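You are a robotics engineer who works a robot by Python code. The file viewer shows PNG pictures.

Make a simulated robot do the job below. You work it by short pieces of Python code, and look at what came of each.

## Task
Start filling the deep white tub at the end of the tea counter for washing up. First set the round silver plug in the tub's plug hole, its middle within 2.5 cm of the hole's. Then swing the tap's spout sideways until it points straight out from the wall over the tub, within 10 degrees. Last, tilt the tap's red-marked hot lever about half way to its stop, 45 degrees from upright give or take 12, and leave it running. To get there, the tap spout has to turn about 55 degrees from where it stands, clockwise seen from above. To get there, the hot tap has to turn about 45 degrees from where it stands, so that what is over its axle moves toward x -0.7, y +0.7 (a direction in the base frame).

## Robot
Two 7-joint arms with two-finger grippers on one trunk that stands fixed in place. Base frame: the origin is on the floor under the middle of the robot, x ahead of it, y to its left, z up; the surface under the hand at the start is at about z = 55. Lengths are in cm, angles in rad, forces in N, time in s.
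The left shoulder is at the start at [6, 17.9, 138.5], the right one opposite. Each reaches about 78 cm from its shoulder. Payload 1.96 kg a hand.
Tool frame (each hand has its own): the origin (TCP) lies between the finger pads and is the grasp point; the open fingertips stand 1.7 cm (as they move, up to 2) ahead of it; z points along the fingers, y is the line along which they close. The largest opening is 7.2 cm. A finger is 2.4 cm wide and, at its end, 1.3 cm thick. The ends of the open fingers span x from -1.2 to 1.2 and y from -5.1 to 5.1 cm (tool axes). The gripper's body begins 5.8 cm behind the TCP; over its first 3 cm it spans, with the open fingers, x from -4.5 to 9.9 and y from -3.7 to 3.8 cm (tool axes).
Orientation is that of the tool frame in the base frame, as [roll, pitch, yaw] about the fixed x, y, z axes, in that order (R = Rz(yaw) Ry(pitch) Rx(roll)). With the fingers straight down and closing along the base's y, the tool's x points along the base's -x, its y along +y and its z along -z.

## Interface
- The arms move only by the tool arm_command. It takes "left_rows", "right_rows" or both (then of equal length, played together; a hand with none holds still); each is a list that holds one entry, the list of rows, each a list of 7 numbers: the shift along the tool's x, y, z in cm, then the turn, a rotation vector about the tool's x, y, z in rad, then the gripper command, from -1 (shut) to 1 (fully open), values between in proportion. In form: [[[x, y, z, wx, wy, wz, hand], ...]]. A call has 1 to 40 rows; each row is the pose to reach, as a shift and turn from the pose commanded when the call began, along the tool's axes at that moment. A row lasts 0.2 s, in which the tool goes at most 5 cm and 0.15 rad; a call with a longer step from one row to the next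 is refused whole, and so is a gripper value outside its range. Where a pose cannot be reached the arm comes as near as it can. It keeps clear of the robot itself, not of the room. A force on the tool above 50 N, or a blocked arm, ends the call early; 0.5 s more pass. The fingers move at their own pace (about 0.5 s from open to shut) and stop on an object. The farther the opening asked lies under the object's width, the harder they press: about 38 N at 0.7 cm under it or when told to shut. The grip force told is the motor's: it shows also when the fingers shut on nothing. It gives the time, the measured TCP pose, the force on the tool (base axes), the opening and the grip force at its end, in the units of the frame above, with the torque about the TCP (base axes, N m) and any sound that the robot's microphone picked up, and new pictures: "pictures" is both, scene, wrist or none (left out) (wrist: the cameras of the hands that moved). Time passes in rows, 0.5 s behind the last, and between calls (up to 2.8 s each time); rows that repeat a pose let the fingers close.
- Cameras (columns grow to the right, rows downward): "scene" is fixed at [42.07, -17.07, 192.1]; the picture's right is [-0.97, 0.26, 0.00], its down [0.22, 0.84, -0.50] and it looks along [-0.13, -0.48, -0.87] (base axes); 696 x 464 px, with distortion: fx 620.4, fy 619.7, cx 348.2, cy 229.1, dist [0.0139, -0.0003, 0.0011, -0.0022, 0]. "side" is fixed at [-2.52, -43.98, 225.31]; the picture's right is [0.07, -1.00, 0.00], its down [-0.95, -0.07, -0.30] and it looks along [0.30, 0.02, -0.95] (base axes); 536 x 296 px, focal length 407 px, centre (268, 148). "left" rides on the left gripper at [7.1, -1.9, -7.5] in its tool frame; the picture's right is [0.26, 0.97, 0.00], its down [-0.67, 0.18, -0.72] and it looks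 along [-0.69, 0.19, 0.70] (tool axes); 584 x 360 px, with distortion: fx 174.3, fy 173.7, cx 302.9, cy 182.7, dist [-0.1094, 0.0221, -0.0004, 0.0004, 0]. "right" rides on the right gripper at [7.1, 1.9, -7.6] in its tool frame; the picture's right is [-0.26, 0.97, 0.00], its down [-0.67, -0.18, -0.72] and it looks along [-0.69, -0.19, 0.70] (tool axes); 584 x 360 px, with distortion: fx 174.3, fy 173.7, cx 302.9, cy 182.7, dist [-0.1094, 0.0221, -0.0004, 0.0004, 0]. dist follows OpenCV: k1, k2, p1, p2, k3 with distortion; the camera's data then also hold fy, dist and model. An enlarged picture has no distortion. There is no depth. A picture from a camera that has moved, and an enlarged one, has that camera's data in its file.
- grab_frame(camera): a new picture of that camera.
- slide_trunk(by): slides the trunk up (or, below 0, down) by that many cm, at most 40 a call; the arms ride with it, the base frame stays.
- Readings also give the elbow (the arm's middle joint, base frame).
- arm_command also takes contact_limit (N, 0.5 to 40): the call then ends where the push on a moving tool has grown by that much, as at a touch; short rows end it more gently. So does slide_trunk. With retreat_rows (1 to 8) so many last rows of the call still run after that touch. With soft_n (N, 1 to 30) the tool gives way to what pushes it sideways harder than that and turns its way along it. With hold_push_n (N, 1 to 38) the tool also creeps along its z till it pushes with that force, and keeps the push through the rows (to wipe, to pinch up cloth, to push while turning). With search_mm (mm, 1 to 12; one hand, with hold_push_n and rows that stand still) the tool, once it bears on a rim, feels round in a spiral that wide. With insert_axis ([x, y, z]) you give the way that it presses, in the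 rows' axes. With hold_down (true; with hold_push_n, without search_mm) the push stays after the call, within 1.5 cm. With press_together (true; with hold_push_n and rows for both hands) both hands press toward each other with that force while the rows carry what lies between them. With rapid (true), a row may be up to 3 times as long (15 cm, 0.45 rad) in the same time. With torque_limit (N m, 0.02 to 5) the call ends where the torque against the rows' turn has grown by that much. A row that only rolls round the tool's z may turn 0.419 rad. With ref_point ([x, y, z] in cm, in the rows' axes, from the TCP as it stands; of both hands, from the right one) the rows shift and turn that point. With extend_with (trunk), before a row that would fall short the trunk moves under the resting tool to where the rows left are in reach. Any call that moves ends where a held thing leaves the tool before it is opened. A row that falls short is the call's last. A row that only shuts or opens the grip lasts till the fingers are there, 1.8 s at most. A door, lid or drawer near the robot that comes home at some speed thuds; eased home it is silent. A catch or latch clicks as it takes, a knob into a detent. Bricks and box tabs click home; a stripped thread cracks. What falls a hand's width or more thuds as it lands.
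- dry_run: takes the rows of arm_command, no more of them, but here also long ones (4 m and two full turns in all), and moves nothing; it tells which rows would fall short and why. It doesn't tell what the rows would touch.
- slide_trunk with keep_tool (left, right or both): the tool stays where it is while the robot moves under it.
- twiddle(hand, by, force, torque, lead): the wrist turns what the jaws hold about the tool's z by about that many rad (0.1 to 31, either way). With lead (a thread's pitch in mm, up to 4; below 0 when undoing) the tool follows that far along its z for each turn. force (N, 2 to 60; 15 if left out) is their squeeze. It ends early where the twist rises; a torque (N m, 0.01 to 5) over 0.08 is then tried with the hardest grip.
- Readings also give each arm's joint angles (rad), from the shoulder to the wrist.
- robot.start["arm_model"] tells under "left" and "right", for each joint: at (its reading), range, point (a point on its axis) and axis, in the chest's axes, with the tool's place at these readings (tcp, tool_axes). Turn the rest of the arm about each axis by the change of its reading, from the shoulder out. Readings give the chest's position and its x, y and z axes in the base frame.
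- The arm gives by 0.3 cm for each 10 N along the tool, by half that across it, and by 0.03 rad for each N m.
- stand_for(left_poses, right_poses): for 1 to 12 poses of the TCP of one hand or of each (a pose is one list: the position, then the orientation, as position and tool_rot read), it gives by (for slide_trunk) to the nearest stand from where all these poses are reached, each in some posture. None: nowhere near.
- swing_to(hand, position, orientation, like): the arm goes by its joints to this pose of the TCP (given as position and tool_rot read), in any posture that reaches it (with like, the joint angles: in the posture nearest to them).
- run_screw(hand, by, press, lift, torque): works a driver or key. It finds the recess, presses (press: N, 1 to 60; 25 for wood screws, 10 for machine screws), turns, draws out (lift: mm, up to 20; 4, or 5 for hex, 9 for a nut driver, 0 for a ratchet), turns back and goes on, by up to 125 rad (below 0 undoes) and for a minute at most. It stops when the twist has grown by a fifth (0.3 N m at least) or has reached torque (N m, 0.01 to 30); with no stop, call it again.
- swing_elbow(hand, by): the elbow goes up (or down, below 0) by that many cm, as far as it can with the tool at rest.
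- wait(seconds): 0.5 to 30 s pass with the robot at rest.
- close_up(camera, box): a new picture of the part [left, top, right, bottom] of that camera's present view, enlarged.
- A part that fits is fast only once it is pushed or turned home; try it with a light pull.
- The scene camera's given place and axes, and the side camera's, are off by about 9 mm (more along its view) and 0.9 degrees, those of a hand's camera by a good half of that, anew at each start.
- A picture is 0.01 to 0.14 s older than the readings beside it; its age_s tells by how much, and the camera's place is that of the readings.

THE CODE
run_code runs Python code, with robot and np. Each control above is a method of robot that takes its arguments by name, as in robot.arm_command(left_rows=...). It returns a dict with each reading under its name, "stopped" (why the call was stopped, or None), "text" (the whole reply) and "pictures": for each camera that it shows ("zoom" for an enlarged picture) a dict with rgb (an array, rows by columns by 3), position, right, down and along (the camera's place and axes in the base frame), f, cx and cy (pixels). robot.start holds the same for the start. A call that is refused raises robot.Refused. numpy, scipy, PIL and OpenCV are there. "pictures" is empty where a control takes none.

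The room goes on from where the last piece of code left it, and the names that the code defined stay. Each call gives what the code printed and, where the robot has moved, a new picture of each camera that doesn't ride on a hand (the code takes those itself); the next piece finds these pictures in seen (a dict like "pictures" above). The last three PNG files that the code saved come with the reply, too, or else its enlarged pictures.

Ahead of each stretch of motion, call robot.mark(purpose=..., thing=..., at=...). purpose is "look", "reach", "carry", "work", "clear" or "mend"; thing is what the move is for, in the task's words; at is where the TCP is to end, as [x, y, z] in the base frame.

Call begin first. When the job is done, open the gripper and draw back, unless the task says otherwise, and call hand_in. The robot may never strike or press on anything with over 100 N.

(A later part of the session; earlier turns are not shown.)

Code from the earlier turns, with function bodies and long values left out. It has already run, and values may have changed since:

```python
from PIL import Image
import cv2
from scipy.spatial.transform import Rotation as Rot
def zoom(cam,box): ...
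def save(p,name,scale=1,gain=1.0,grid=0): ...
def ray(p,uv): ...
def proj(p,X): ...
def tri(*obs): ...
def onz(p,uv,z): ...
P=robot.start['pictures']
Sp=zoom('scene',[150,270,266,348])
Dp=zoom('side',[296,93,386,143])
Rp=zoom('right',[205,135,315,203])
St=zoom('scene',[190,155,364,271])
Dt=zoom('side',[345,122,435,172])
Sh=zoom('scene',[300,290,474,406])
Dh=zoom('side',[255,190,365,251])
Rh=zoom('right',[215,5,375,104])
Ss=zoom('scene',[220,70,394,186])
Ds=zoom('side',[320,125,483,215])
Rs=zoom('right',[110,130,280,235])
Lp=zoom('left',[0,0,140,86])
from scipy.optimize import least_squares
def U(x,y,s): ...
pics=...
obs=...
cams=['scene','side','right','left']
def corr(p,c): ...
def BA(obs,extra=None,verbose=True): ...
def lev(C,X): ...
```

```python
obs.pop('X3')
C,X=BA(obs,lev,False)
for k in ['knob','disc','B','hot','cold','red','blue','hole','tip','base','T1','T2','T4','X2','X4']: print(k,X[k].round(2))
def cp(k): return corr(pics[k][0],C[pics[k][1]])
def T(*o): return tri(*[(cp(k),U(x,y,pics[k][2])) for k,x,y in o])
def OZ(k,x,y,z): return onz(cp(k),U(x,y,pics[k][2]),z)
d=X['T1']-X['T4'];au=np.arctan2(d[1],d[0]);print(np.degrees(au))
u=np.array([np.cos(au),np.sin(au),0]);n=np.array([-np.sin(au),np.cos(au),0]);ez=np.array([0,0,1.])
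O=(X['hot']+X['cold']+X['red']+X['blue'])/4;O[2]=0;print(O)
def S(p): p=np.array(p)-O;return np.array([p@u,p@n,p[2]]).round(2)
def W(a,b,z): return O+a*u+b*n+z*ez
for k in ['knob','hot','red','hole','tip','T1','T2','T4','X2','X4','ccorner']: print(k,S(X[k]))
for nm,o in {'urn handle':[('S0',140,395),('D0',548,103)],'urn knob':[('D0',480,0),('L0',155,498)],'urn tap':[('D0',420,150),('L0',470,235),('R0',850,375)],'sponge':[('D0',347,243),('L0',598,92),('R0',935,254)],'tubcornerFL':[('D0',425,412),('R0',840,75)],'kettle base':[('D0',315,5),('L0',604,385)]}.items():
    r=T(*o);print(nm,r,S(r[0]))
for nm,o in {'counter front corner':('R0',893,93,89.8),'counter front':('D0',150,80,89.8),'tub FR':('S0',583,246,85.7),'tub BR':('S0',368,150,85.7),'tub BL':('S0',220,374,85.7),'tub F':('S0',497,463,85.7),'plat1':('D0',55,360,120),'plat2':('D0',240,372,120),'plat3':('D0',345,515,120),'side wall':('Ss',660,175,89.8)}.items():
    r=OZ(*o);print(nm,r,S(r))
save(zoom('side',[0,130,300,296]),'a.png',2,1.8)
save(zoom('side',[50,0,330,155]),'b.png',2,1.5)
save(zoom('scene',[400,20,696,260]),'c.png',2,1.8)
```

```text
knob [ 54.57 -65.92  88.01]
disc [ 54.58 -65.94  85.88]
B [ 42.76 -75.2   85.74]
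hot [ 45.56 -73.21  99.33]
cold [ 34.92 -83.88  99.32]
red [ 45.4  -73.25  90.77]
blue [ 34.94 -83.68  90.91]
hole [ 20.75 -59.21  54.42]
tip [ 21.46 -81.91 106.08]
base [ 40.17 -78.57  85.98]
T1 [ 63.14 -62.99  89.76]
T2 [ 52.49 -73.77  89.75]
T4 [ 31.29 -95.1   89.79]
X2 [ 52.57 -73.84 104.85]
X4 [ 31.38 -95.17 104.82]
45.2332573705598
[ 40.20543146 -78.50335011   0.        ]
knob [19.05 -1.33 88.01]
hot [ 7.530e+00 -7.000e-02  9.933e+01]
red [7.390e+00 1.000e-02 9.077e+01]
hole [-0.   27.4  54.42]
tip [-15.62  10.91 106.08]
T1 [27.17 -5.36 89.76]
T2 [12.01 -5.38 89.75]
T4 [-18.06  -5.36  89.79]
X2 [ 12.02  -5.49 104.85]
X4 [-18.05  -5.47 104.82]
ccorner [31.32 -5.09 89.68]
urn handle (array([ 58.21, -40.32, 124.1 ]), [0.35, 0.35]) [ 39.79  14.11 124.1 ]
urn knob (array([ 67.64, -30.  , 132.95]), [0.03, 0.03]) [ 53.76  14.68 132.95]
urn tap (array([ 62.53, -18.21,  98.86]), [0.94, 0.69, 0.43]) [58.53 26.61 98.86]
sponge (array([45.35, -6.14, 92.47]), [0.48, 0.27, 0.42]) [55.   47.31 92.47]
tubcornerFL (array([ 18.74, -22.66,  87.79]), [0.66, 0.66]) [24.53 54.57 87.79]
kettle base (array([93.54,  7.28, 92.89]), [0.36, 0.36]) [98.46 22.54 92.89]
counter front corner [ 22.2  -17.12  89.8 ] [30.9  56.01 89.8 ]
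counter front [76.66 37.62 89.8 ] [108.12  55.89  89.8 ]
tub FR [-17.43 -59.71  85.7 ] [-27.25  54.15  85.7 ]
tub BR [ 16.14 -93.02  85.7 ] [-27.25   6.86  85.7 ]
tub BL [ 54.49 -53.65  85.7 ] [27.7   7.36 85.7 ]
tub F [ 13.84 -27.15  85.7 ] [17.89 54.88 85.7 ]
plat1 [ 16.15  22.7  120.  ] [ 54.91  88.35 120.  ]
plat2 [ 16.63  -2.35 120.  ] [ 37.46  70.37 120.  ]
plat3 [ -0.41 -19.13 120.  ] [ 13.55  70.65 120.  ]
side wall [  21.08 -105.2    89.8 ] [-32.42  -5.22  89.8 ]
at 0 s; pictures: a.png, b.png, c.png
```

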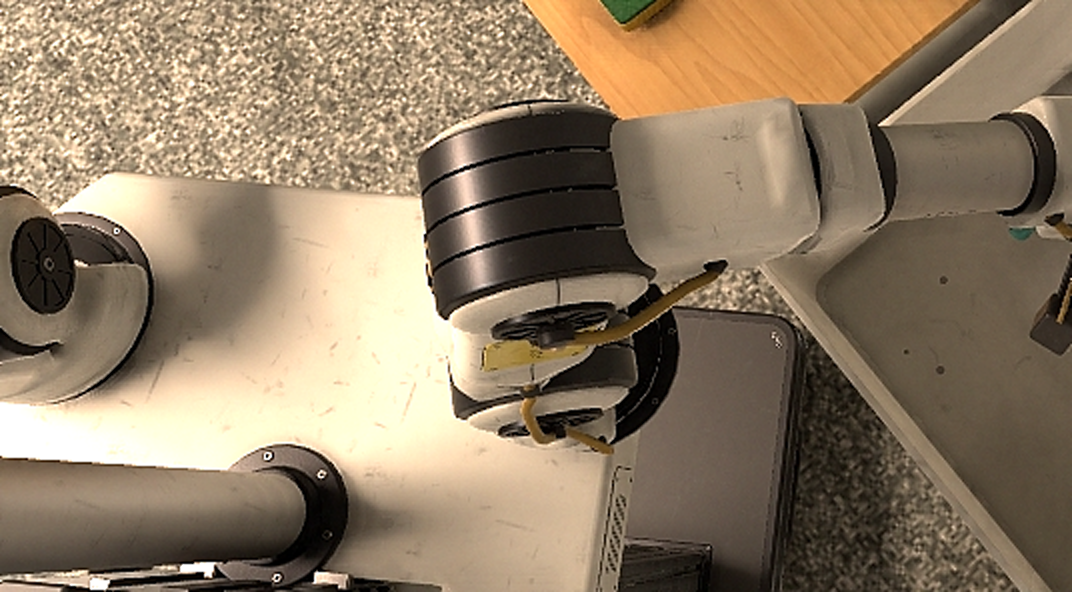

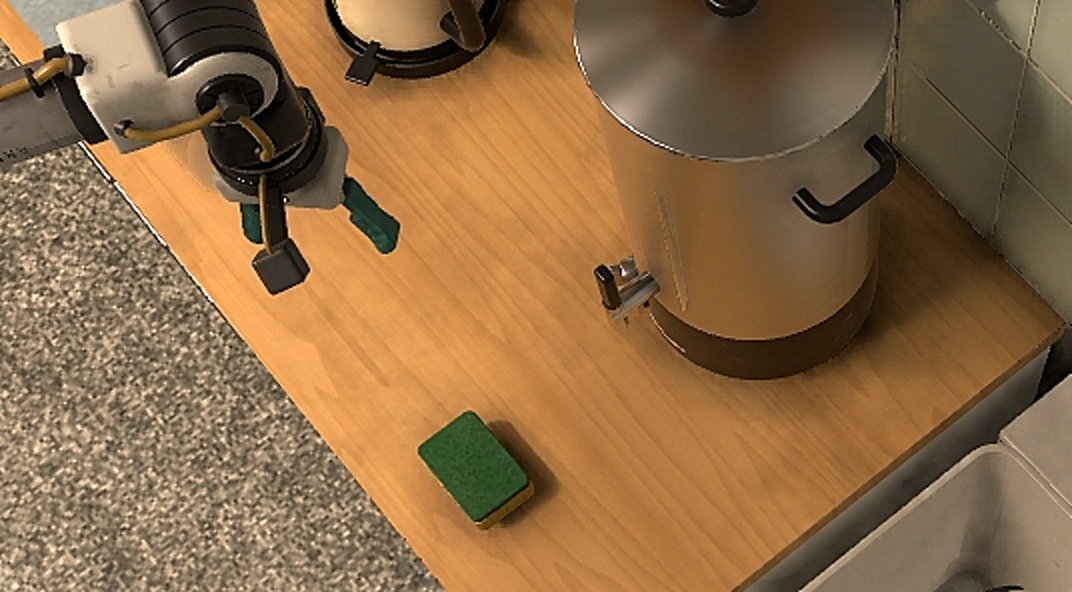

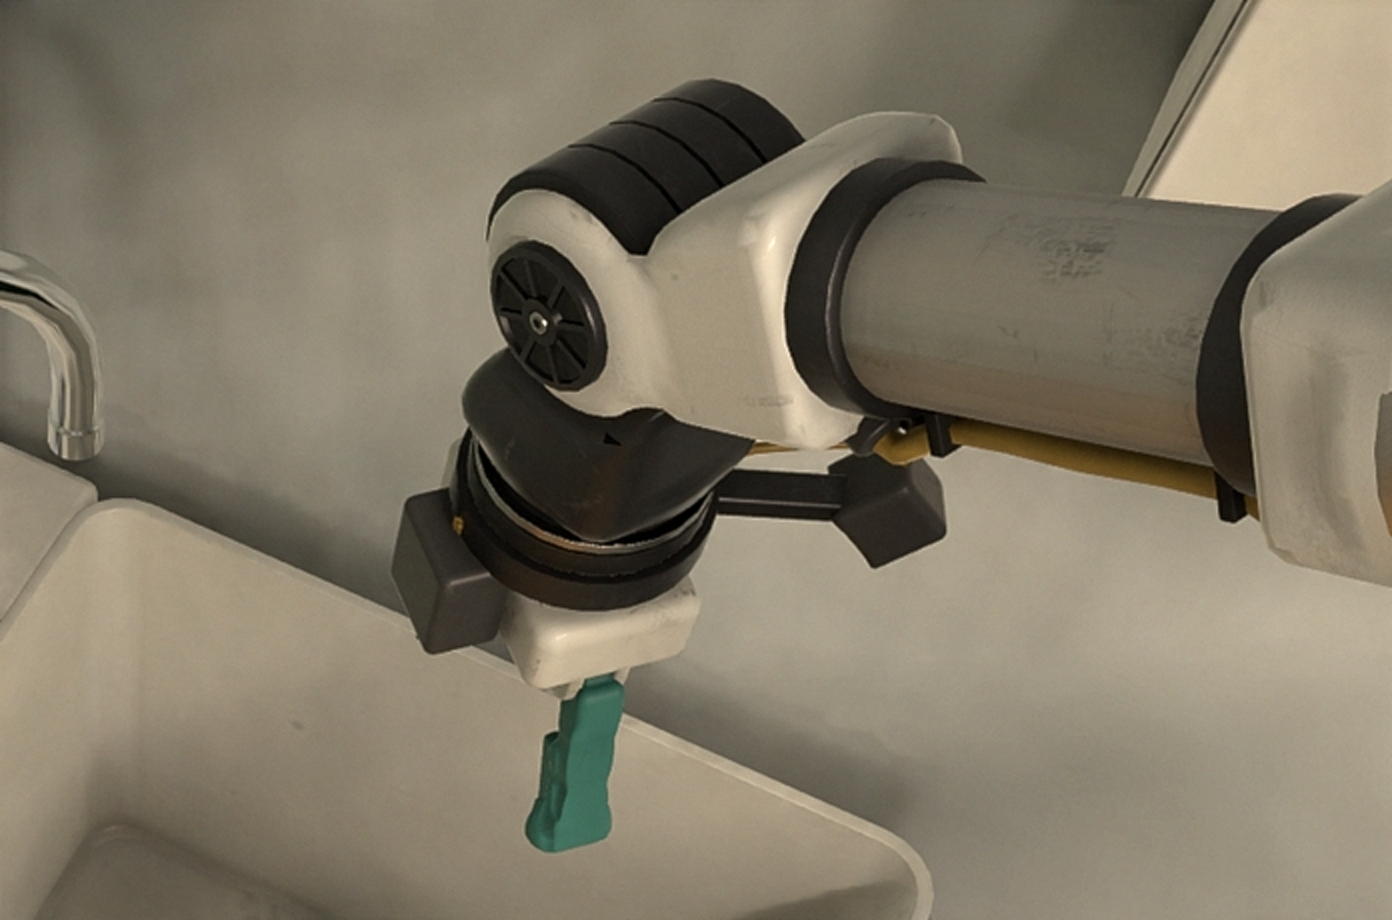

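```python
def ori(head,tilt):
    h=np.radians(head);t=np.radians(tilt);f=np.array([np.cos(h),np.sin(h),0])
    z=f*np.sin(t)-ez*np.cos(t);x=-f*np.cos(t)-ez*np.sin(t)
    return Rot.from_matrix(np.stack([x,np.cross(z,x),z],1))
AM=robot.start['arm_model']['right']
def FK(q,chest):
    R=np.eye(3);t=np.zeros(3);pts=[]
    for i in range(7):
        p=np.array(AM['point'][i]);a=np.array(AM['axis'][i]);a=a/np.linalg.norm(a)
        pts.append(R@p+t)
        Ri=Rot.from_rotvec(a*(q[i]-AM['at'][i])).as_matrix()
        t=t+R@(p-Ri@p);R=R@Ri
    return R@np.array(AM['tcp'])+t+chest,Rot.from_matrix(R@np.array(AM['tool_axes']).T),np.array(pts)+chest
rng=np.array(AM['range'])
def IK(p,R,q0,chest):
    def r(q):
        a,b,_=FK(q,chest);return np.r_[a-p,30*(b*R.inv()).as_rotvec(),0.1*(q-q0)]
    s=least_squares(r,np.clip(q0,rng[:,0]+1e-3,rng[:,1]-1e-3),bounds=(rng[:,0],rng[:,1]))
    return s.x,np.linalg.norm(s.fun[:6])
hd=np.degrees(au)-90
Rl=ori(hd-20,45);RL=Rot.from_rotvec(-u*np.radians(45))
print('lever dir',RL.apply(ez))
poses=[('pre',W(19,5,96),ori(hd,40)),('plug',W(19.05,-0.7,88.4),ori(hd,40)),('over',W(10,18,95),ori(-58,40)),('hole',W(0,28,57.3),ori(-70,40)),('sp0',W(-15.6,10.9,107),ori(-50,80)),('sp1',W(0,19,107),ori(-105,80)),('lev0',W(7.3,0,97.8),Rl),('lev1',W(7.3,5,95.8),RL*Rl)]
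print(robot.stand_for(right_poses=[list(p)+list(R.as_euler('xyz')) for _,p,R in poses])['text'])
for dz in (-24,-28):
    ch=np.array(robot.start['chest position'])+dz*ez;q=np.array(AM['at'])
    for nm,p,R in poses:
        q,e=IK(p,R,q,ch);pts=FK(q,ch)[2];print(dz,nm,q.round(2),round(e,2),'elbow',S(pts[3]),'wrist',S(pts[5]))
```

```text
lever dir [-0.50203141  0.49796031  0.70710678]
by: None
-24 pre [ 0.67  0.94 -0.16  1.33  0.49  0.19 -0.39] 0.0 elbow [ 20.93  43.32 127.71] wrist [ 19.    17.09 110.4 ]
-24 plug [ 0.68  1.4  -0.25  0.74  0.47  0.34 -0.25] 0.0 elbow [ 20.8   39.94 115.97] wrist [ 19.05  11.39 102.8 ]
-24 over [ 0.94  0.63 -0.    1.97  0.28 -0.16 -0.22] 0.0 elbow [ 15.9   48.68 134.39] wrist [ 12.77  29.76 109.4 ]
-24 hole [ 1.23  1.91 -0.    1.12 -0.02 -0.59  0.01] 0.0 elbow [  8.25  45.15 102.42] wrist [ 5.16 38.93 71.7 ]
-24 sp0 [ 1.39  0.95 -0.17  1.33 -0.92 -0.83  0.77] 0.0 elbow [  4.87  47.75 127.59] wrist [-13.91  29.34 110.26]
-24 sp1 [ 1.09  0.65  0.27  1.92  1.07 -1.21 -0.6 ] 0.0 elbow [ 14.07  48.72 134.06] wrist [ 16.07  28.19 110.26]
-24 lev0 [ 1.27  1.27  0.81  0.94  1.62 -0.61 -2.15] 0.0 elbow [  8.68  42.48 120.19] wrist [ 11.85  12.5  111.09]
-24 lev1 [ 1.66  1.57  1.01  1.47 -0.36 -0.94 -0.64] 0.0 elbow [9.0000e-02 4.7500e+01 1.1264e+02] wrist [11.85 23.23 96.37]
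-28 pre [ 0.66  0.86 -0.19  1.35  0.42  0.27 -0.31] 0.0 elbow [ 21.12  44.54 125.68] wrist [ 19.    17.09 110.4 ]
-28 plug [ 0.68  1.28 -0.23  0.83  0.41  0.37 -0.22] 0.0 elbow [ 20.84  40.3  115.16] wrist [ 19.05  11.39 102.8 ]
-28 over [ 0.88  0.52 -0.07  1.99  0.32 -0.06 -0.25] 0.0 elbow [ 17.04  50.9  132.36] wrist [ 12.77  29.76 109.4 ]
-28 hole [ 1.22  1.74 -0.01  1.35 -0.02 -0.64  0.02] 0.0 elbow [  7.74  43.49 102.76] wrist [ 5.16 38.93 71.7 ]
-28 sp0 [ 1.36  0.86 -0.21  1.34 -0.98 -0.8   0.87] 0.0 elbow [  5.94  48.43 125.55] wrist [-13.91  29.34 110.26]
-28 sp1 [ 1.05  0.53  0.23  1.93  1.15 -1.15 -0.68] 0.0 elbow [ 15.21  50.87 132.1 ] wrist [ 16.07  28.19 110.26]
-28 lev0 [ 1.28  1.2   0.82  0.95  1.71 -0.65 -2.22] 0.0 elbow [  8.76  43.01 118.24] wrist [ 11.85  12.5  111.09]
-28 lev1 [ 1.74  1.59  1.17  1.55 -0.32 -0.89 -0.83] 0.0 elbow [ -1.38  49.02 108.68] wrist [11.85 23.23 96.37]
at 0 s; pictures: scene, side
```

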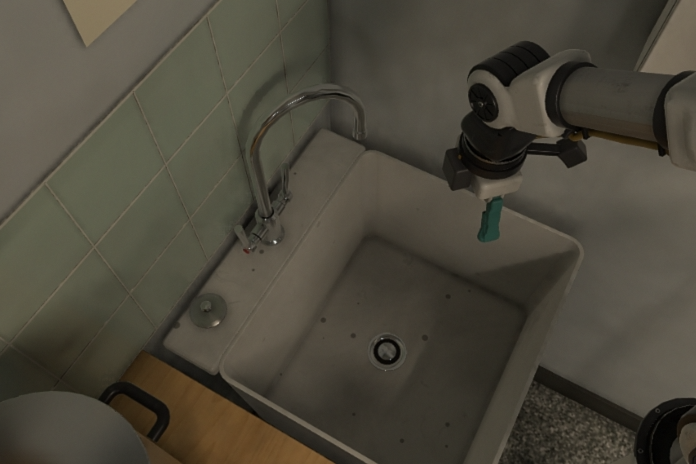

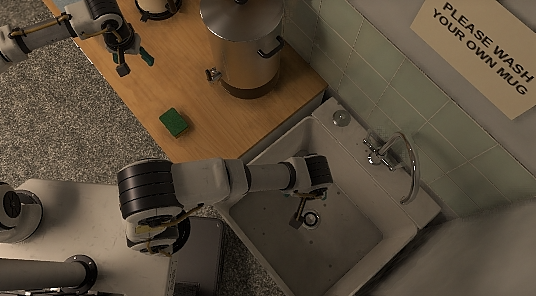

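```python
for nm,p,R in poses:
    print(nm,robot.stand_for(right_poses=[[float(v) for v in list(p)+list(R.as_euler('xyz'))]])['text'])
for t in (35,40,45,50,55):
    print(t,robot.stand_for(right_poses=[[float(v) for v in list(W(19.05,-0.7,88.4))+list(ori(hd,t).as_euler('xyz'))]])['text'])
```

```text
pre by: -30.0
plug by: None
over by: -10.0
hole by: -40.0
sp0 by: -30.0
sp1 by: -10.0
lev0 by: -20.0
lev1 by: -30.0
35 by: None
40 by: None
45 by: -30.0
50 by: -40.0
55 by: -40.0
at 0 s; pictures: scene, side
```

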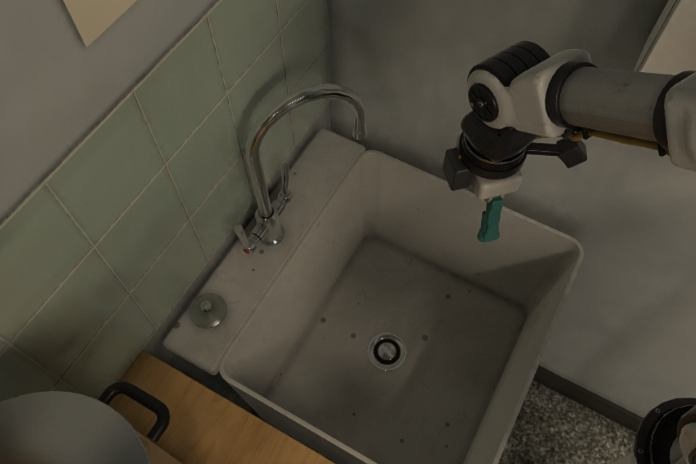

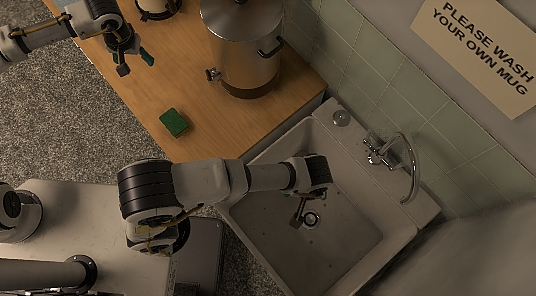

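```python
cur={'p':np.array(robot.start['right_position'],float),'R':Rot.from_euler('xyz',robot.start['right_tool_rot']),'g':1.0}
def mkrows(seq):
    Ri=cur['R'].inv()
    return [[float(v) for v in list(Ri.apply(p-cur['p']))+list((Ri*R).as_rotvec())+[g]] for p,R,g in seq]
for dz in (26,30):
    r=robot.dry_run(right_rows=[mkrows([(p+dz*ez,R,1) for _,p,R in poses])]);print(dz,r['text'])
```

```text
26 every row is in reach
30 every row is in reach
at 0 s; pictures: scene, side
```

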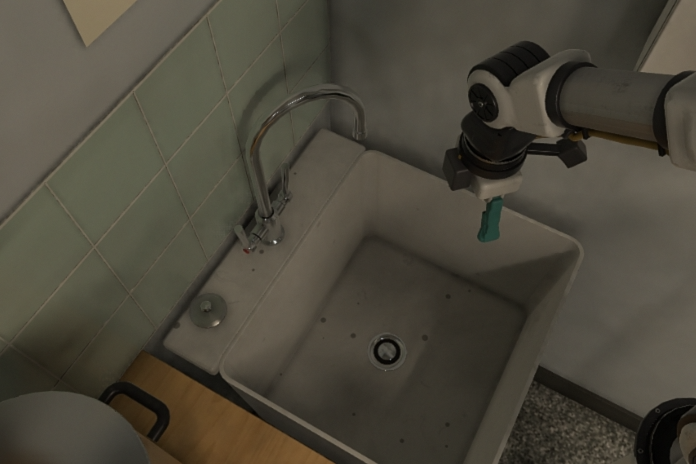

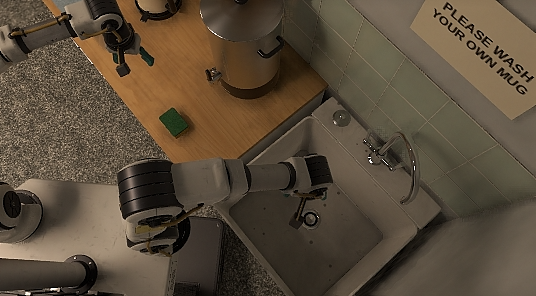

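```python
for t in (33,36,38):
    r=robot.dry_run(right_rows=[mkrows([(W(19,5,96)+27*ez,ori(hd,t),1),(W(19.05,-0.9,88.2)+27*ez,ori(hd,t),1)])]);print(t,r['text'])
# spout centre line on its vertical plane
dsp=X['tip']-O;dsp[2]=0;Rsp=np.linalg.norm(dsp);dsp/=Rsp;nn=np.cross(ez,dsp);print(Rsp,np.degrees(np.arctan2(dsp[1],dsp[0]))%360, np.degrees(au)+90)
def onpl(k,x,y,p0,nn):
    o,d=ray(cp(k),U(x,y,pics[k][2]));return o+d*((p0-o)@nn)/(d@nn)
for k,pts in {'Ss':[(835,385),(835,345),(833,260),(760,152),(650,127),(510,150),(370,225),(270,325),(205,440),(205,540),(235,680)],'Rs':[(490,98),(465,125),(365,230),(340,315),(355,420),(440,545),(560,612),(660,628),(770,600)]}.items():
    print(k,[(round(float((q-O)@dsp),1),round(float(q[2]),1)) for q in [onpl(k,x,y,O,nn) for x,y in pts]])
def circ(c,r,N=60): a=np.linspace(0,2*np.pi,N);return np.array(c)+r*np.stack([np.cos(a),np.sin(a),0*a],1)
def overlay(p,curves,s=2,gain=1.6):
    im=cv2.resize(np.clip(p['rgb']*float(gain),0,255).astype(np.uint8),None,fx=s,fy=s,interpolation=cv2.INTER_CUBIC)
    cols=[(255,0,0),(0,0,255),(255,255,0),(0,255,255),(255,0,255),(0,255,0)]
    for i,c in enumerate(curves):
        for q in proj(p,c):
            if np.all(np.abs(q)<5000): cv2.circle(im,tuple(int(round((v+.5)*s-.5)) for v in q),1,cols[i%6],-1)
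    return im
K=X['knob']
cv=[circ(K,1.0,30),circ(K-0.6*ez,1.0,30),circ([K[0],K[1],85.85],3.5),circ([K[0],K[1],86.5],.5,20)]
Image.fromarray(overlay(cp('Lp'),cv)[:350,100:650]).resize((1100,700)).save('a.png')
Image.fromarray(overlay(cp('Rp'),cv)[300:500,780:1060]).resize((1120,800)).save('b.png')
F=zoom('right',[190,115,420,275])
cv=[np.array([cur['p']+cur['R'].apply([x,sg*3.6,z]) for x in np.linspace(-1.2,1.2,13) for sg in(-1,1)]) for z in (1.7,0,-1.7)]
Image.fromarray(overlay(corr(F,C['right']),cv,2,2.2)).save('c.png')
```

```text
33 every row is in reach
36 every row is in reach
38 every row is in reach
19.05490942184054 190.29991755723356 135.23325737055978
Ss [(19.0, 106.2), (19.0, 108.1), (18.9, 111.9), (16.6, 117.4), (13.5, 119.9), (9.6, 120.9), (5.7, 120.0), (2.7, 117.7), (0.4, 114.2), (-0.2, 110.1), (-0.2, 103.3)]
Rs [(19.1, 105.8), (19.0, 107.5), (18.9, 113.1), (17.9, 115.9), (15.9, 118.4), (12.2, 120.5), (8.1, 120.6), (4.8, 119.5), (1.2, 116.4)]
at 0 s; pictures: scene, side, a.png, b.png, c.png
```

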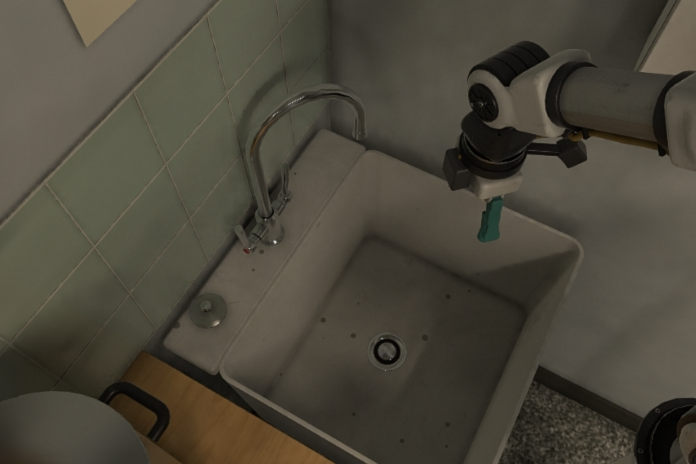

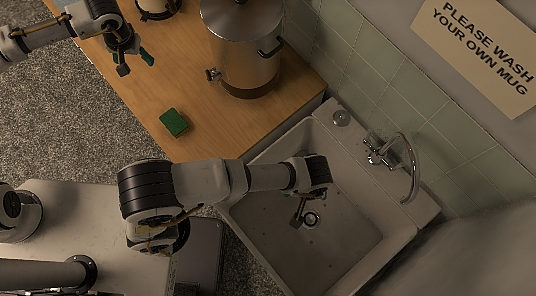

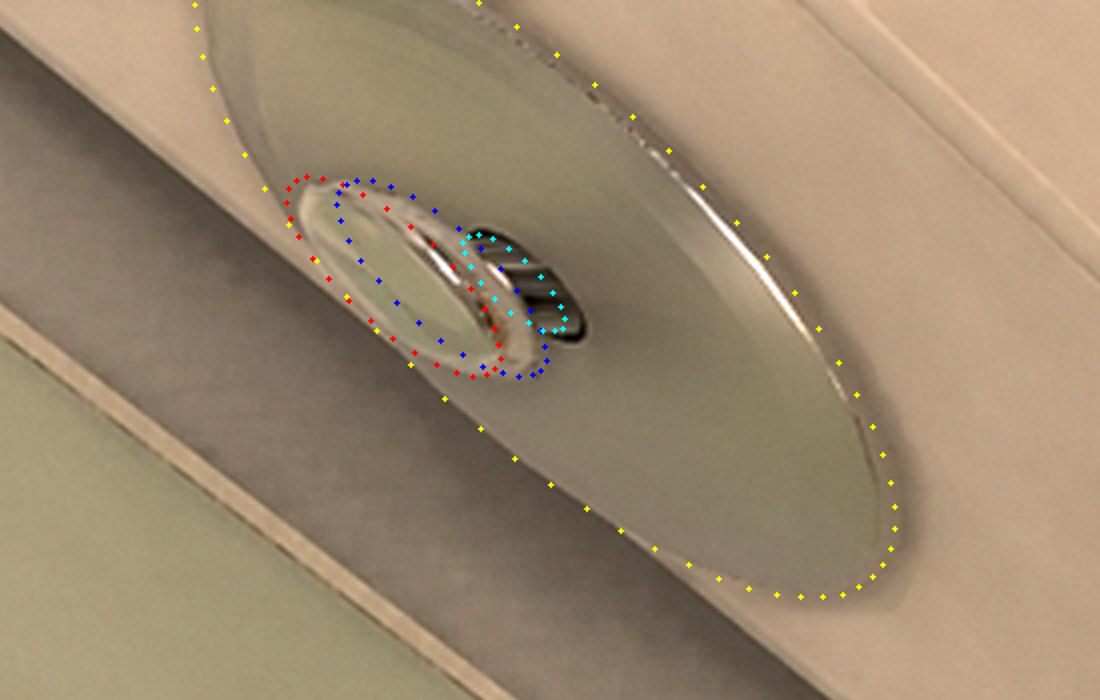

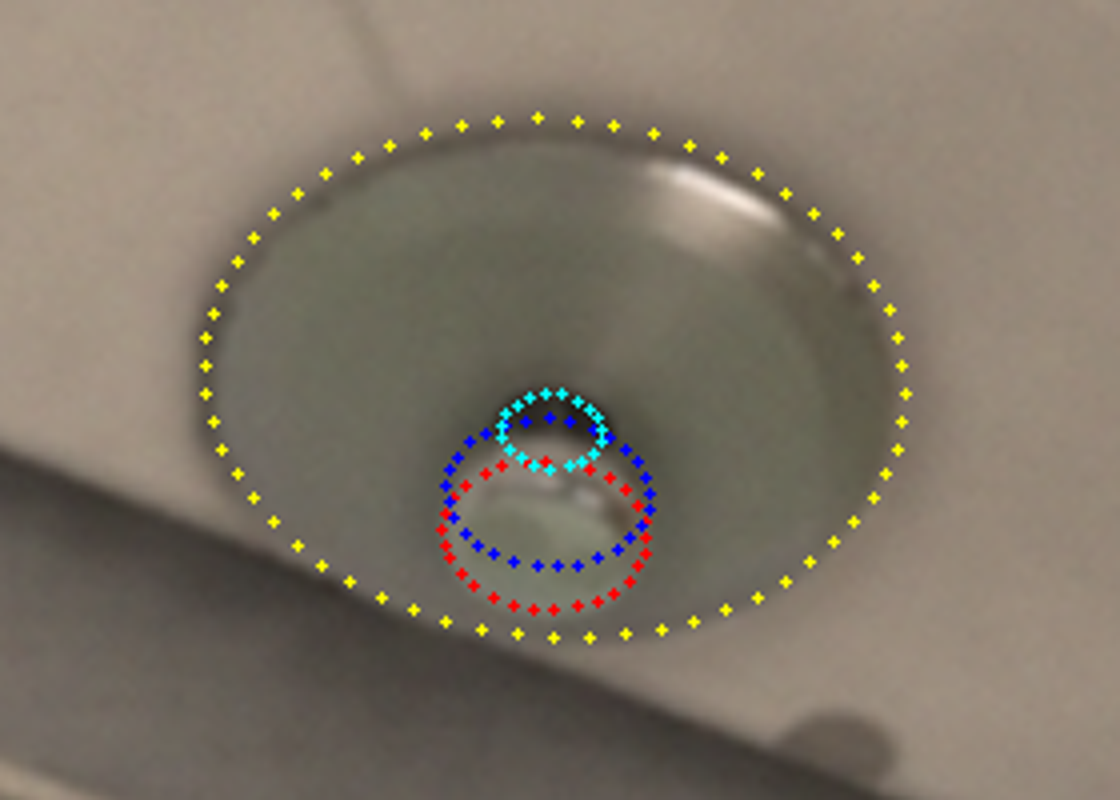

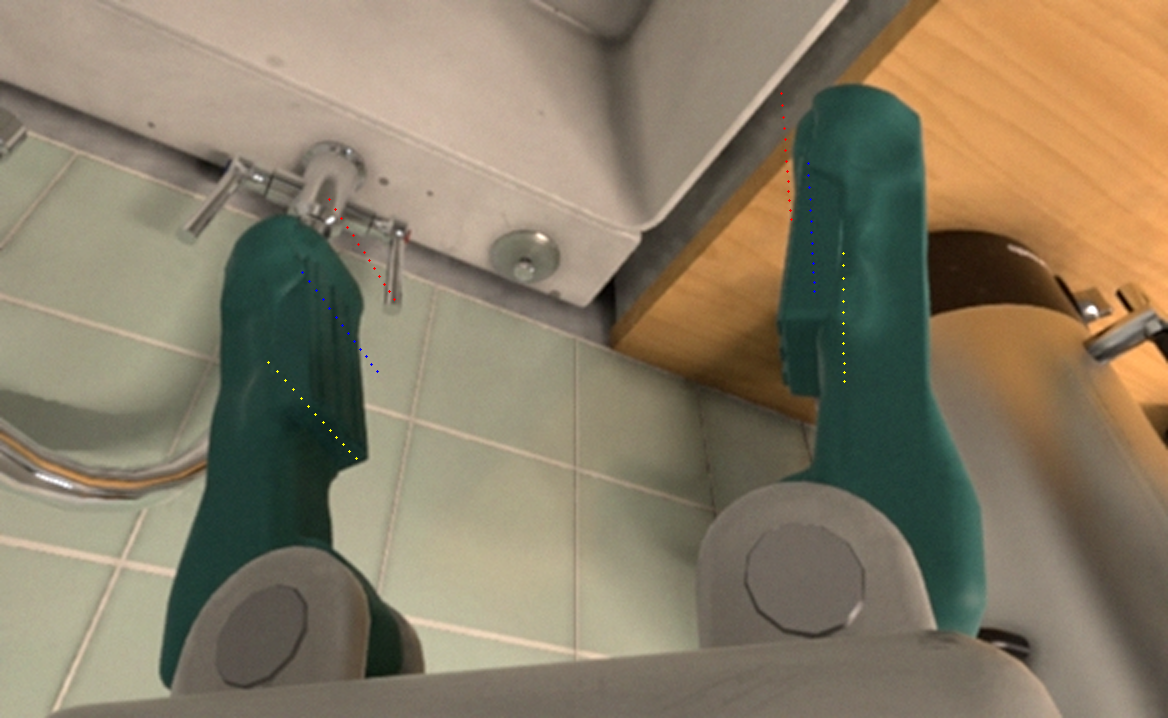

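```python
from scipy.interpolate import CubicSpline, PchipInterpolator
from scipy.spatial.transform import Slerp
last={}
def show(r):
    last['r']=r
    print('t',r['t'],'stop',r['stopped'],'pos',r['right_position'],'S',S(r['right_position']),'rot',r['right_tool_rot'],'F',r['right_ft_force'],'T',r['right_ft_torque'],'w',r['right_gripper_width'],'gf',r['right_finger_force'])
    print(' q',r['right_joint angles'],'elbow',S(r['right_elbow']),'chest',r['chest position'],'err',(np.array(r['right_position'])-cur['p']).round(2),np.degrees((Rot.from_euler('xyz',r['right_tool_rot'])*cur['R'].inv()).as_rotvec()).round(1))
def sync(r):
    cur['p']=np.array(r['right_position'],float);cur['R']=Rot.from_euler('xyz',r['right_tool_rot'])
def path(wps,v=3.8,w=0.12,nmin=3):
    wps=[(cur['p'],cur['R'],cur['g'])]+wps
    d=[max(np.linalg.norm(b[0]-a[0])/v,(b[1]*a[1].inv()).magnitude()/w,1e-3) for a,b in zip(wps,wps[1:])]
    s=np.r_[0,np.cumsum(d)]
    ps=CubicSpline(s,[x[0] for x in wps],bc_type='natural');rs=Slerp(s,Rot.concatenate([x[1] for x in wps]))
    N=max(nmin,int(np.ceil(s[-1]*1.34)));tt=np.linspace(0,1,401);vel=np.clip(np.minimum(tt,1-tt)/.25,0,1);cs=np.cumsum(vel);cs/=cs[-1]
    ss=np.clip(np.interp(np.arange(1,N+1)/N,tt,cs)*s[-1],0,s[-1])
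    return [(ps(x),rs(x),float(np.interp(x,s,[y[2] for y in wps]))) for x in ss]
def run(seq,**kw):
    r=robot.arm_command(right_rows=[mkrows(seq)],**kw)
    if r['stopped']: sync(r);print(r['text'])
    else: cur['p'],cur['R']=np.array(seq[-1][0]),seq[-1][1]
    cur['g']=seq[-1][2];show(r);return r
def dry(seq): t=robot.dry_run(right_rows=[mkrows(seq)])['text'];print(len(seq),t);return 'every row' in t
def L(p): return [round(float(v),1) for v in p]
TILT=35;Rg=ori(hd,TILT);pg=W(19.05,-0.78,88.75);pre=pg+3*n+5*ez
robot.mark(purpose='reach',thing='round silver plug',at=L(pg))
r=robot.slide_trunk(by=-27);sync(r);show(r);print(r['left_position'],r['left_ft_force'])
seq=path([(pre,Rg,0.35)])
if not r['stopped'] and dry(seq):
    r=run(seq,pictures='wrist');W1=r['pictures']['right'];save(W1,'a.png',2,1.5)
    W1z=zoom('right',[170,50,400,192]);save(W1z,'b.png',2,1.6)
```

```text
t 3.9 stop None pos [17.11, -51.09, 103.4] S [  3.2  35.7 103.4] rot [3.141, -0.002, -3.141] F [0.7, 0.4, -0.5] T [0.03, 0.0, 0.0] w 7.21 gf 0.1
 q [1.274, 0.143, 0.026, 2.049, -0.005, 0.951, -1.244] elbow [ 15.77  60.56 137.74] chest [0.21, -0.12, 111.55] err [0. 0. 0.] [0. 0. 0.]
[47.66, -4.79, 106.31] [-0.1, 0.5, 1.0]
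14 every row is in reach
t 7.7 stop None pos [51.87, -63.13, 94.03] S [19.13  2.54 94.03] rot [3.141, 0.61, 2.364] F [-0.2, -0.2, -0.9] T [0.0, 0.0, -0.01] w 5.0 gf 0.1
 q [0.709, 1.023, -0.133, 1.091, 0.223, 0.426, -0.136] elbow [ 20.12  42.16 122.87] chest [0.22, -0.07, 111.4] err [-0.17  0.28  0.28] [0.1 0.  0.2]
at 8 s; pictures: scene, side, a.png, b.png
```

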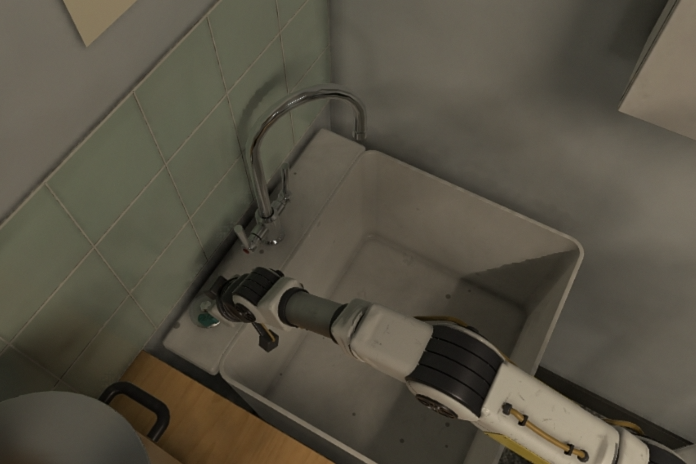

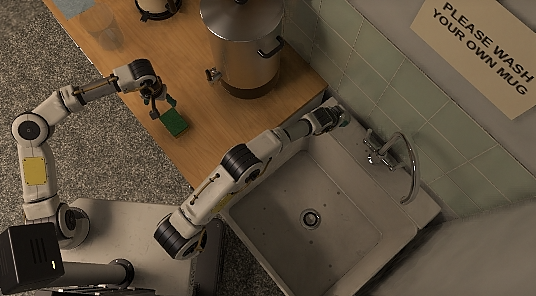

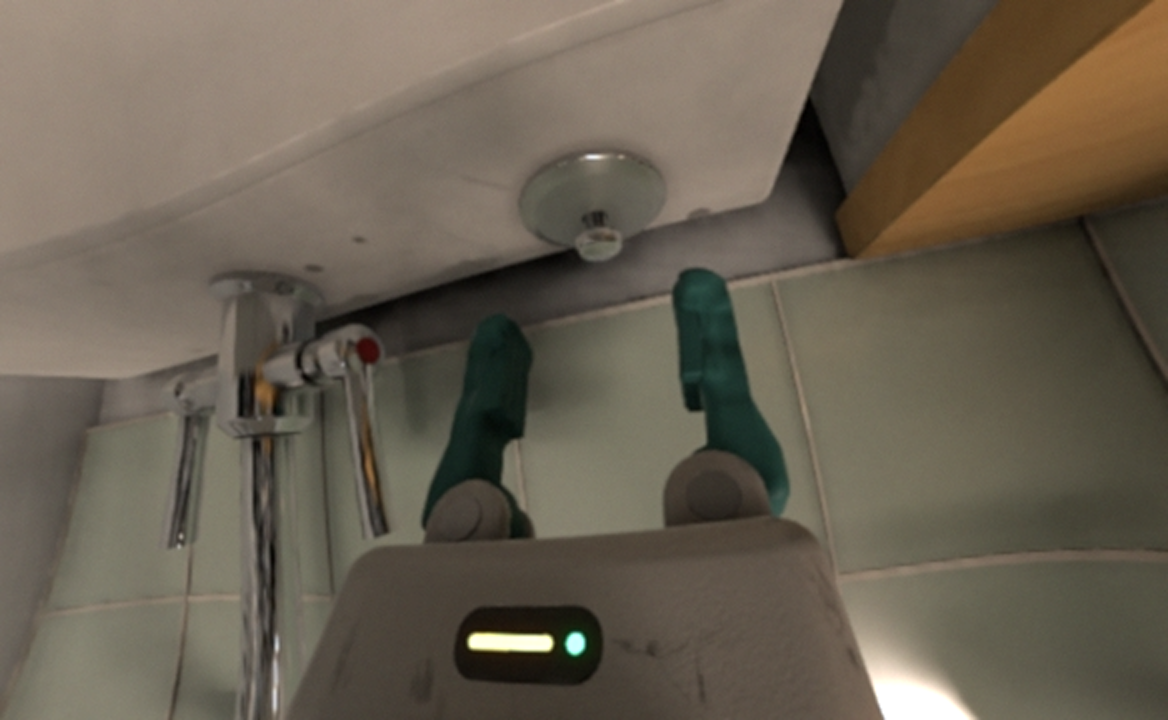

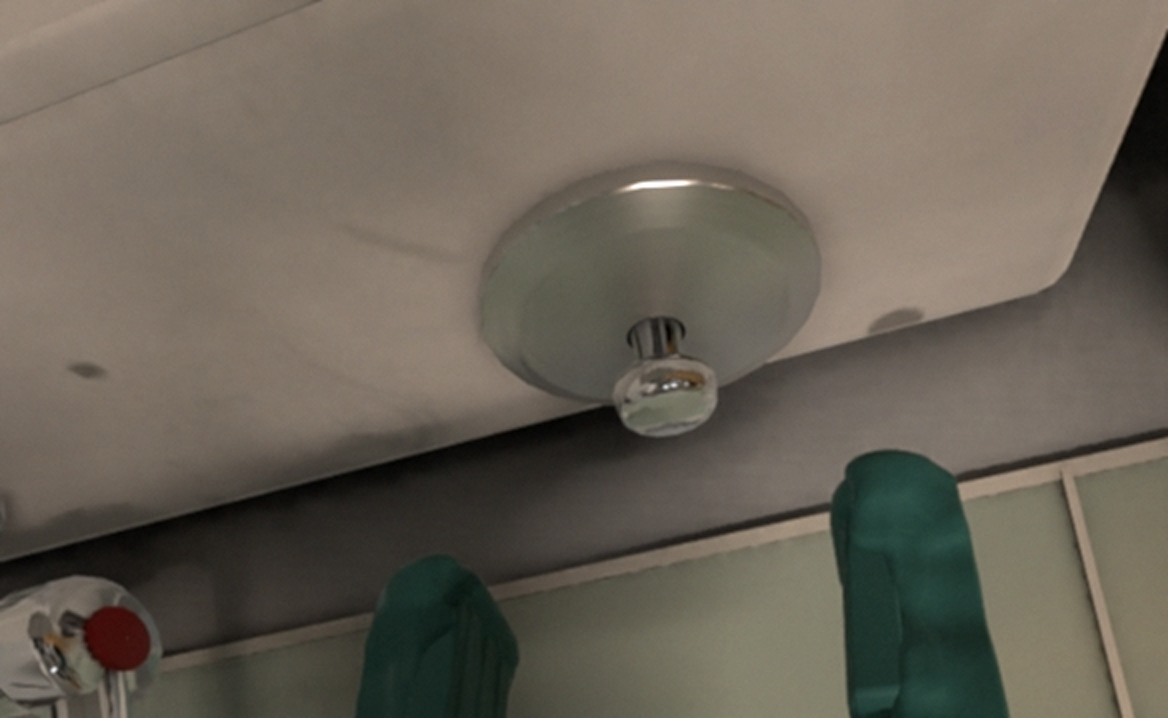

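```python
print(W1['position'],W1z['position'])
pics['W1z']=(W1z,'right',2);pics['W1']=(W1,'right',2)
print({k:(proj(cp('W1z'),X[k])[0]*2).round(0) for k in ['knob','C','T1','red']})
obs['knob'].append(('W1z',668,412));obs['C'].append(('W1z',88,371));obs['T1'].append(('W1z',1066,467));obs['red'].append(('W1z',118,638))
obs['B'].append(('W1',314,268));obs['hot'].append(('W1',378,535));obs['cold'].append(('W1',179,546))
C,X=BA(obs,lev,True)
for k in ['knob','disc','C','hot','red','hole','tip','T1','T4']: print(k,S(X[k]))
K=X['knob']
cv=[circ(K,.9,30),circ(K-0.5*ez,1.0,30),circ([K[0],K[1],K[2]-2.15],3.4),circ([K[0],K[1],K[2]-1.6],.6,20)]
cv+=[np.array([cur['p']+cur['R'].apply([x,sg*2.5,z]) for x in np.linspace(-1.2,1.2,13) for sg in(-1,1)]) for z in (1.9,0)]
Image.fromarray(overlay(cp('W1z'),cv)).save('a.png')
```

```text
[ 46.02 -54.72  96.21] [ 46.02 -54.72  96.21]
{'knob': array([665., 389.]), 'C': array([ 84., 358.]), 'T1': array([1066.,  457.]), 'red': array([115., 625.])}
scene [ 0.7  -0.35  0.75] [-0.03  0.17  0.7 ]
side [ 0.04 -0.51 -0.57] [-0.13 -0.35 -0.56]
right [ 0.13 -0.08 -0.19] [-0.52  0.07  0.05]
left [-0.15  0.02  0.07] [ 0.06 -0.02 -0.22]
knob [ 54.49 -65.93  88.54] [ 54.89 -66.59  87.49] 1.4
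disc [ 54.53 -66.01  86.26] [ 55.85 -67.09  83.25] 0.9
B [ 42.76 -75.24  86.06] [ 42.99 -75.85  85.21] 0.4
C [ 45.08 -71.86  86.07] [ 45.35 -72.48  85.16] 0.3
D [ 32.46 -91.23  86.06] [ 33.49 -93.8   82.51] 0.2
hot [ 45.5  -73.23  99.64] [ 45.73 -73.65  99.08] 2.1
cold [ 34.92 -83.86  99.62] [ 35.12 -84.35  99.12] 1.7
red [ 45.38 -73.28  91.1 ] [ 45.63 -73.8   90.41] 0.5
blue [ 34.96 -83.67  91.23] [ 34.93 -84.56  90.  ] 0.1
hole [ 20.91 -59.33  54.82] [ 21.06 -60.19  51.08] 0.5
s1 [ 27.31 -65.02  55.08] [ 27.71 -66.19  50.66] 0.2
s2 [ 32.98 -70.59  54.96] [ 33.65 -72.07  50.09] 0.3
s3 [ 11.56 -60.07  55.09] [ 11.44 -60.84  51.99] 0.1
s4 [  2.9  -68.29  55.22] [  2.13 -69.84  50.47] 0.1
s5 [ 34.05 -66.33  54.95] [ 34.69 -67.44  50.54] 0.0
s6 [ 23.98 -72.38  55.13] [ 24.27 -73.86  50.57] 0.5
s7 [ 23.72 -39.82  55.21] [ 22.37 -40.7   61.95] 0.1
s8 [ 13.32 -40.37  54.96] [ 12.55 -41.23  63.05] 0.1
T1 [ 63.06 -63.1   90.07] [ 63.6  -63.33  89.37] 1.3
T2 [ 52.44 -73.8   90.13] [ 53.74 -75.14  87.24] 1.6
T3 [ 41.88 -84.54  89.93] [ 42.99 -86.85  85.6 ] 0.6
T4 [ 31.32 -95.06  90.11] [ 31.97 -97.06  87.38] 1.0
X2 [ 52.47 -73.85 105.18] [ 54.08 -75.95 100.94] 0.5
X4 [ 31.37 -95.1  105.1 ] [ 31.12 -95.79 104.43] 0.1
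ccorner [ 65.79 -59.95  90.03] [ 66.61 -60.87  87.55] 2.7
tip [ 21.49 -81.9  106.29] [ 21.82 -83.25 104.55] 0.7
base [ 40.18 -78.59  86.33] [ 41.18 -80.23  83.13] 1.7
knob [18.99 -1.28 88.54]
disc [18.95 -1.37 86.26]
C [ 8.15  1.21 86.07]
hot [ 7.470e+00 -5.000e-02  9.964e+01]
red [ 7.35  0.   91.1 ]
hole [2.000e-02 2.719e+01 5.482e+01]
tip [-15.59  10.9  106.29]
T1 [27.03 -5.38 90.07]
T4 [-18.01  -5.35  90.11]
at 8 s; pictures: a.png
```

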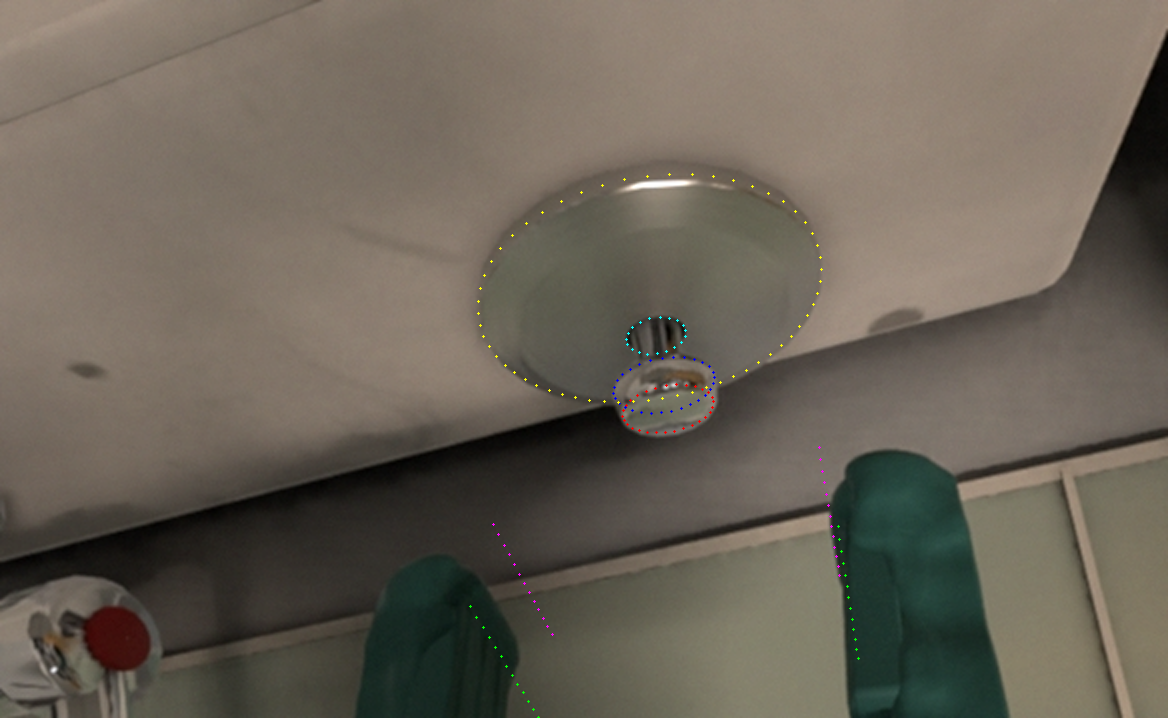

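```python
pg=W(18.99,-0.78,89.1)
err=np.array(last['r']['right_position'])-cur['p']
robot.mark(purpose='reach',thing='round silver plug',at=L(pg))
r=run(path([(pg-0.7*err,Rg,0.1)],v=1.4),pictures='wrist')
W2z=zoom('right',[200,90,400,214]);pics['W2z']=(W2z,'right',2)
Image.fromarray(overlay(cp('W2z'),cv[:4])).save('a.png')
```

```text
t 9.5 stop None pos [54.09, -65.49, 89.08] S [19.02 -0.69 89.08] rot [-3.136, 0.609, 2.366] F [0.2, -0.5, 0.0] T [-0.02, -0.02, 0.01] w 3.88 gf 0.1
 q [0.726, 1.311, -0.148, 0.714, 0.218, 0.513, -0.098] elbow [ 20.05  40.19 115.34] chest [0.24, -0.08, 111.4] err [-0.16  0.28  0.18] [-0.1  0.3  0.1]
at 10 s; pictures: scene, side, a.png
```

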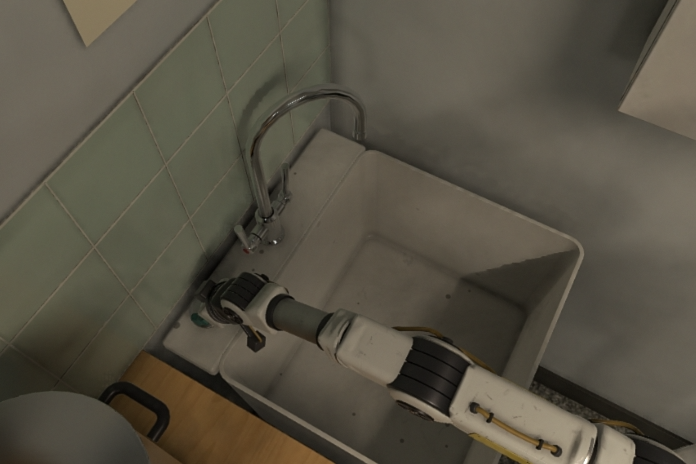

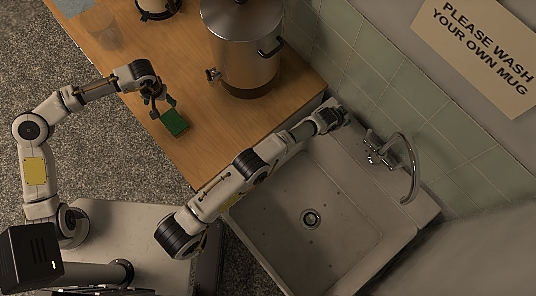

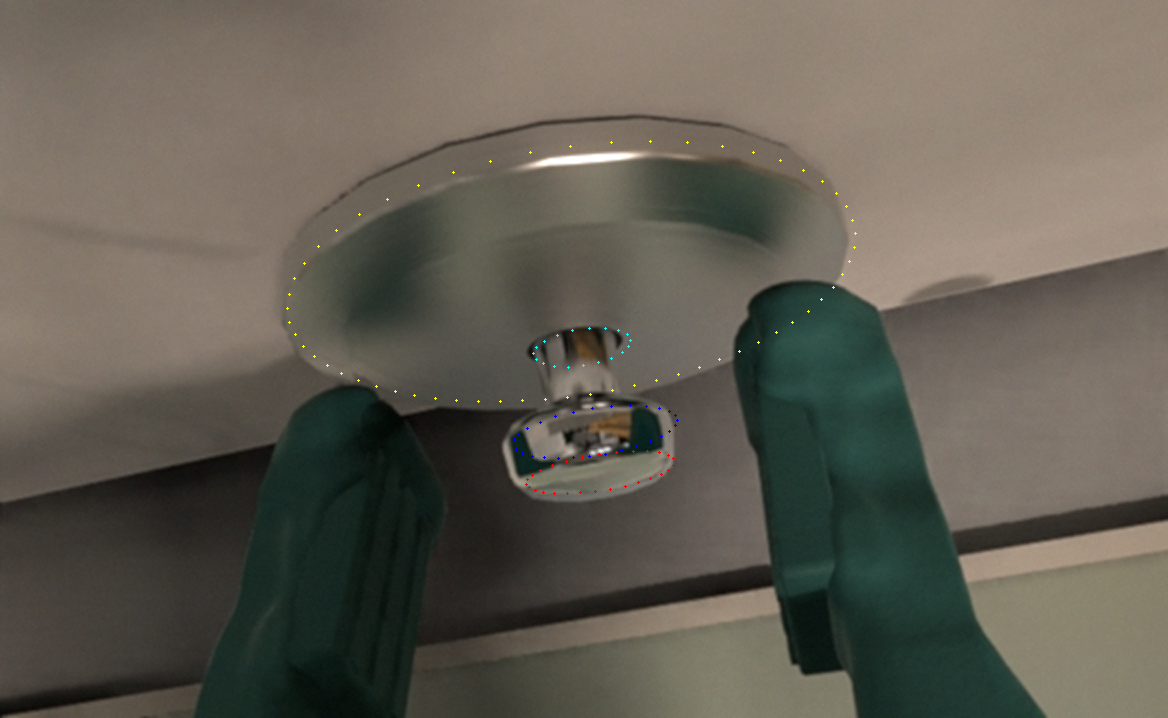

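```python
p=cur['p']-0.12*ez
r=run([(p,Rg,-0.2),(p,Rg,-0.45),(p,Rg,-1)],pictures='wrist')
grasp=np.array(r['right_position']);Rgr=Rot.from_euler('xyz',r['right_tool_rot'])
W3z=zoom('right',[200,90,400,214]);pics['W3z']=(W3z,'right',2)
Image.fromarray(overlay(cp('W3z'),cv[:4])).save('a.png')
```

```text
t 10.6 stop None pos [54.18, -65.58, 88.99] S [19.02 -0.82 88.99] rot [3.14, 0.616, 2.364] F [1.0, -1.4, 1.0] T [-0.04, 0.0, 0.01] w 2.04 gf 36.0
 q [0.73, 1.312, -0.143, 0.717, 0.222, 0.503, -0.103] elbow [ 19.61  40.17 115.05] chest [0.23, -0.07, 111.4] err [-0.07  0.19  0.21] [-0.2 -0.3  0.3]
at 11 s; pictures: scene, side, a.png
```

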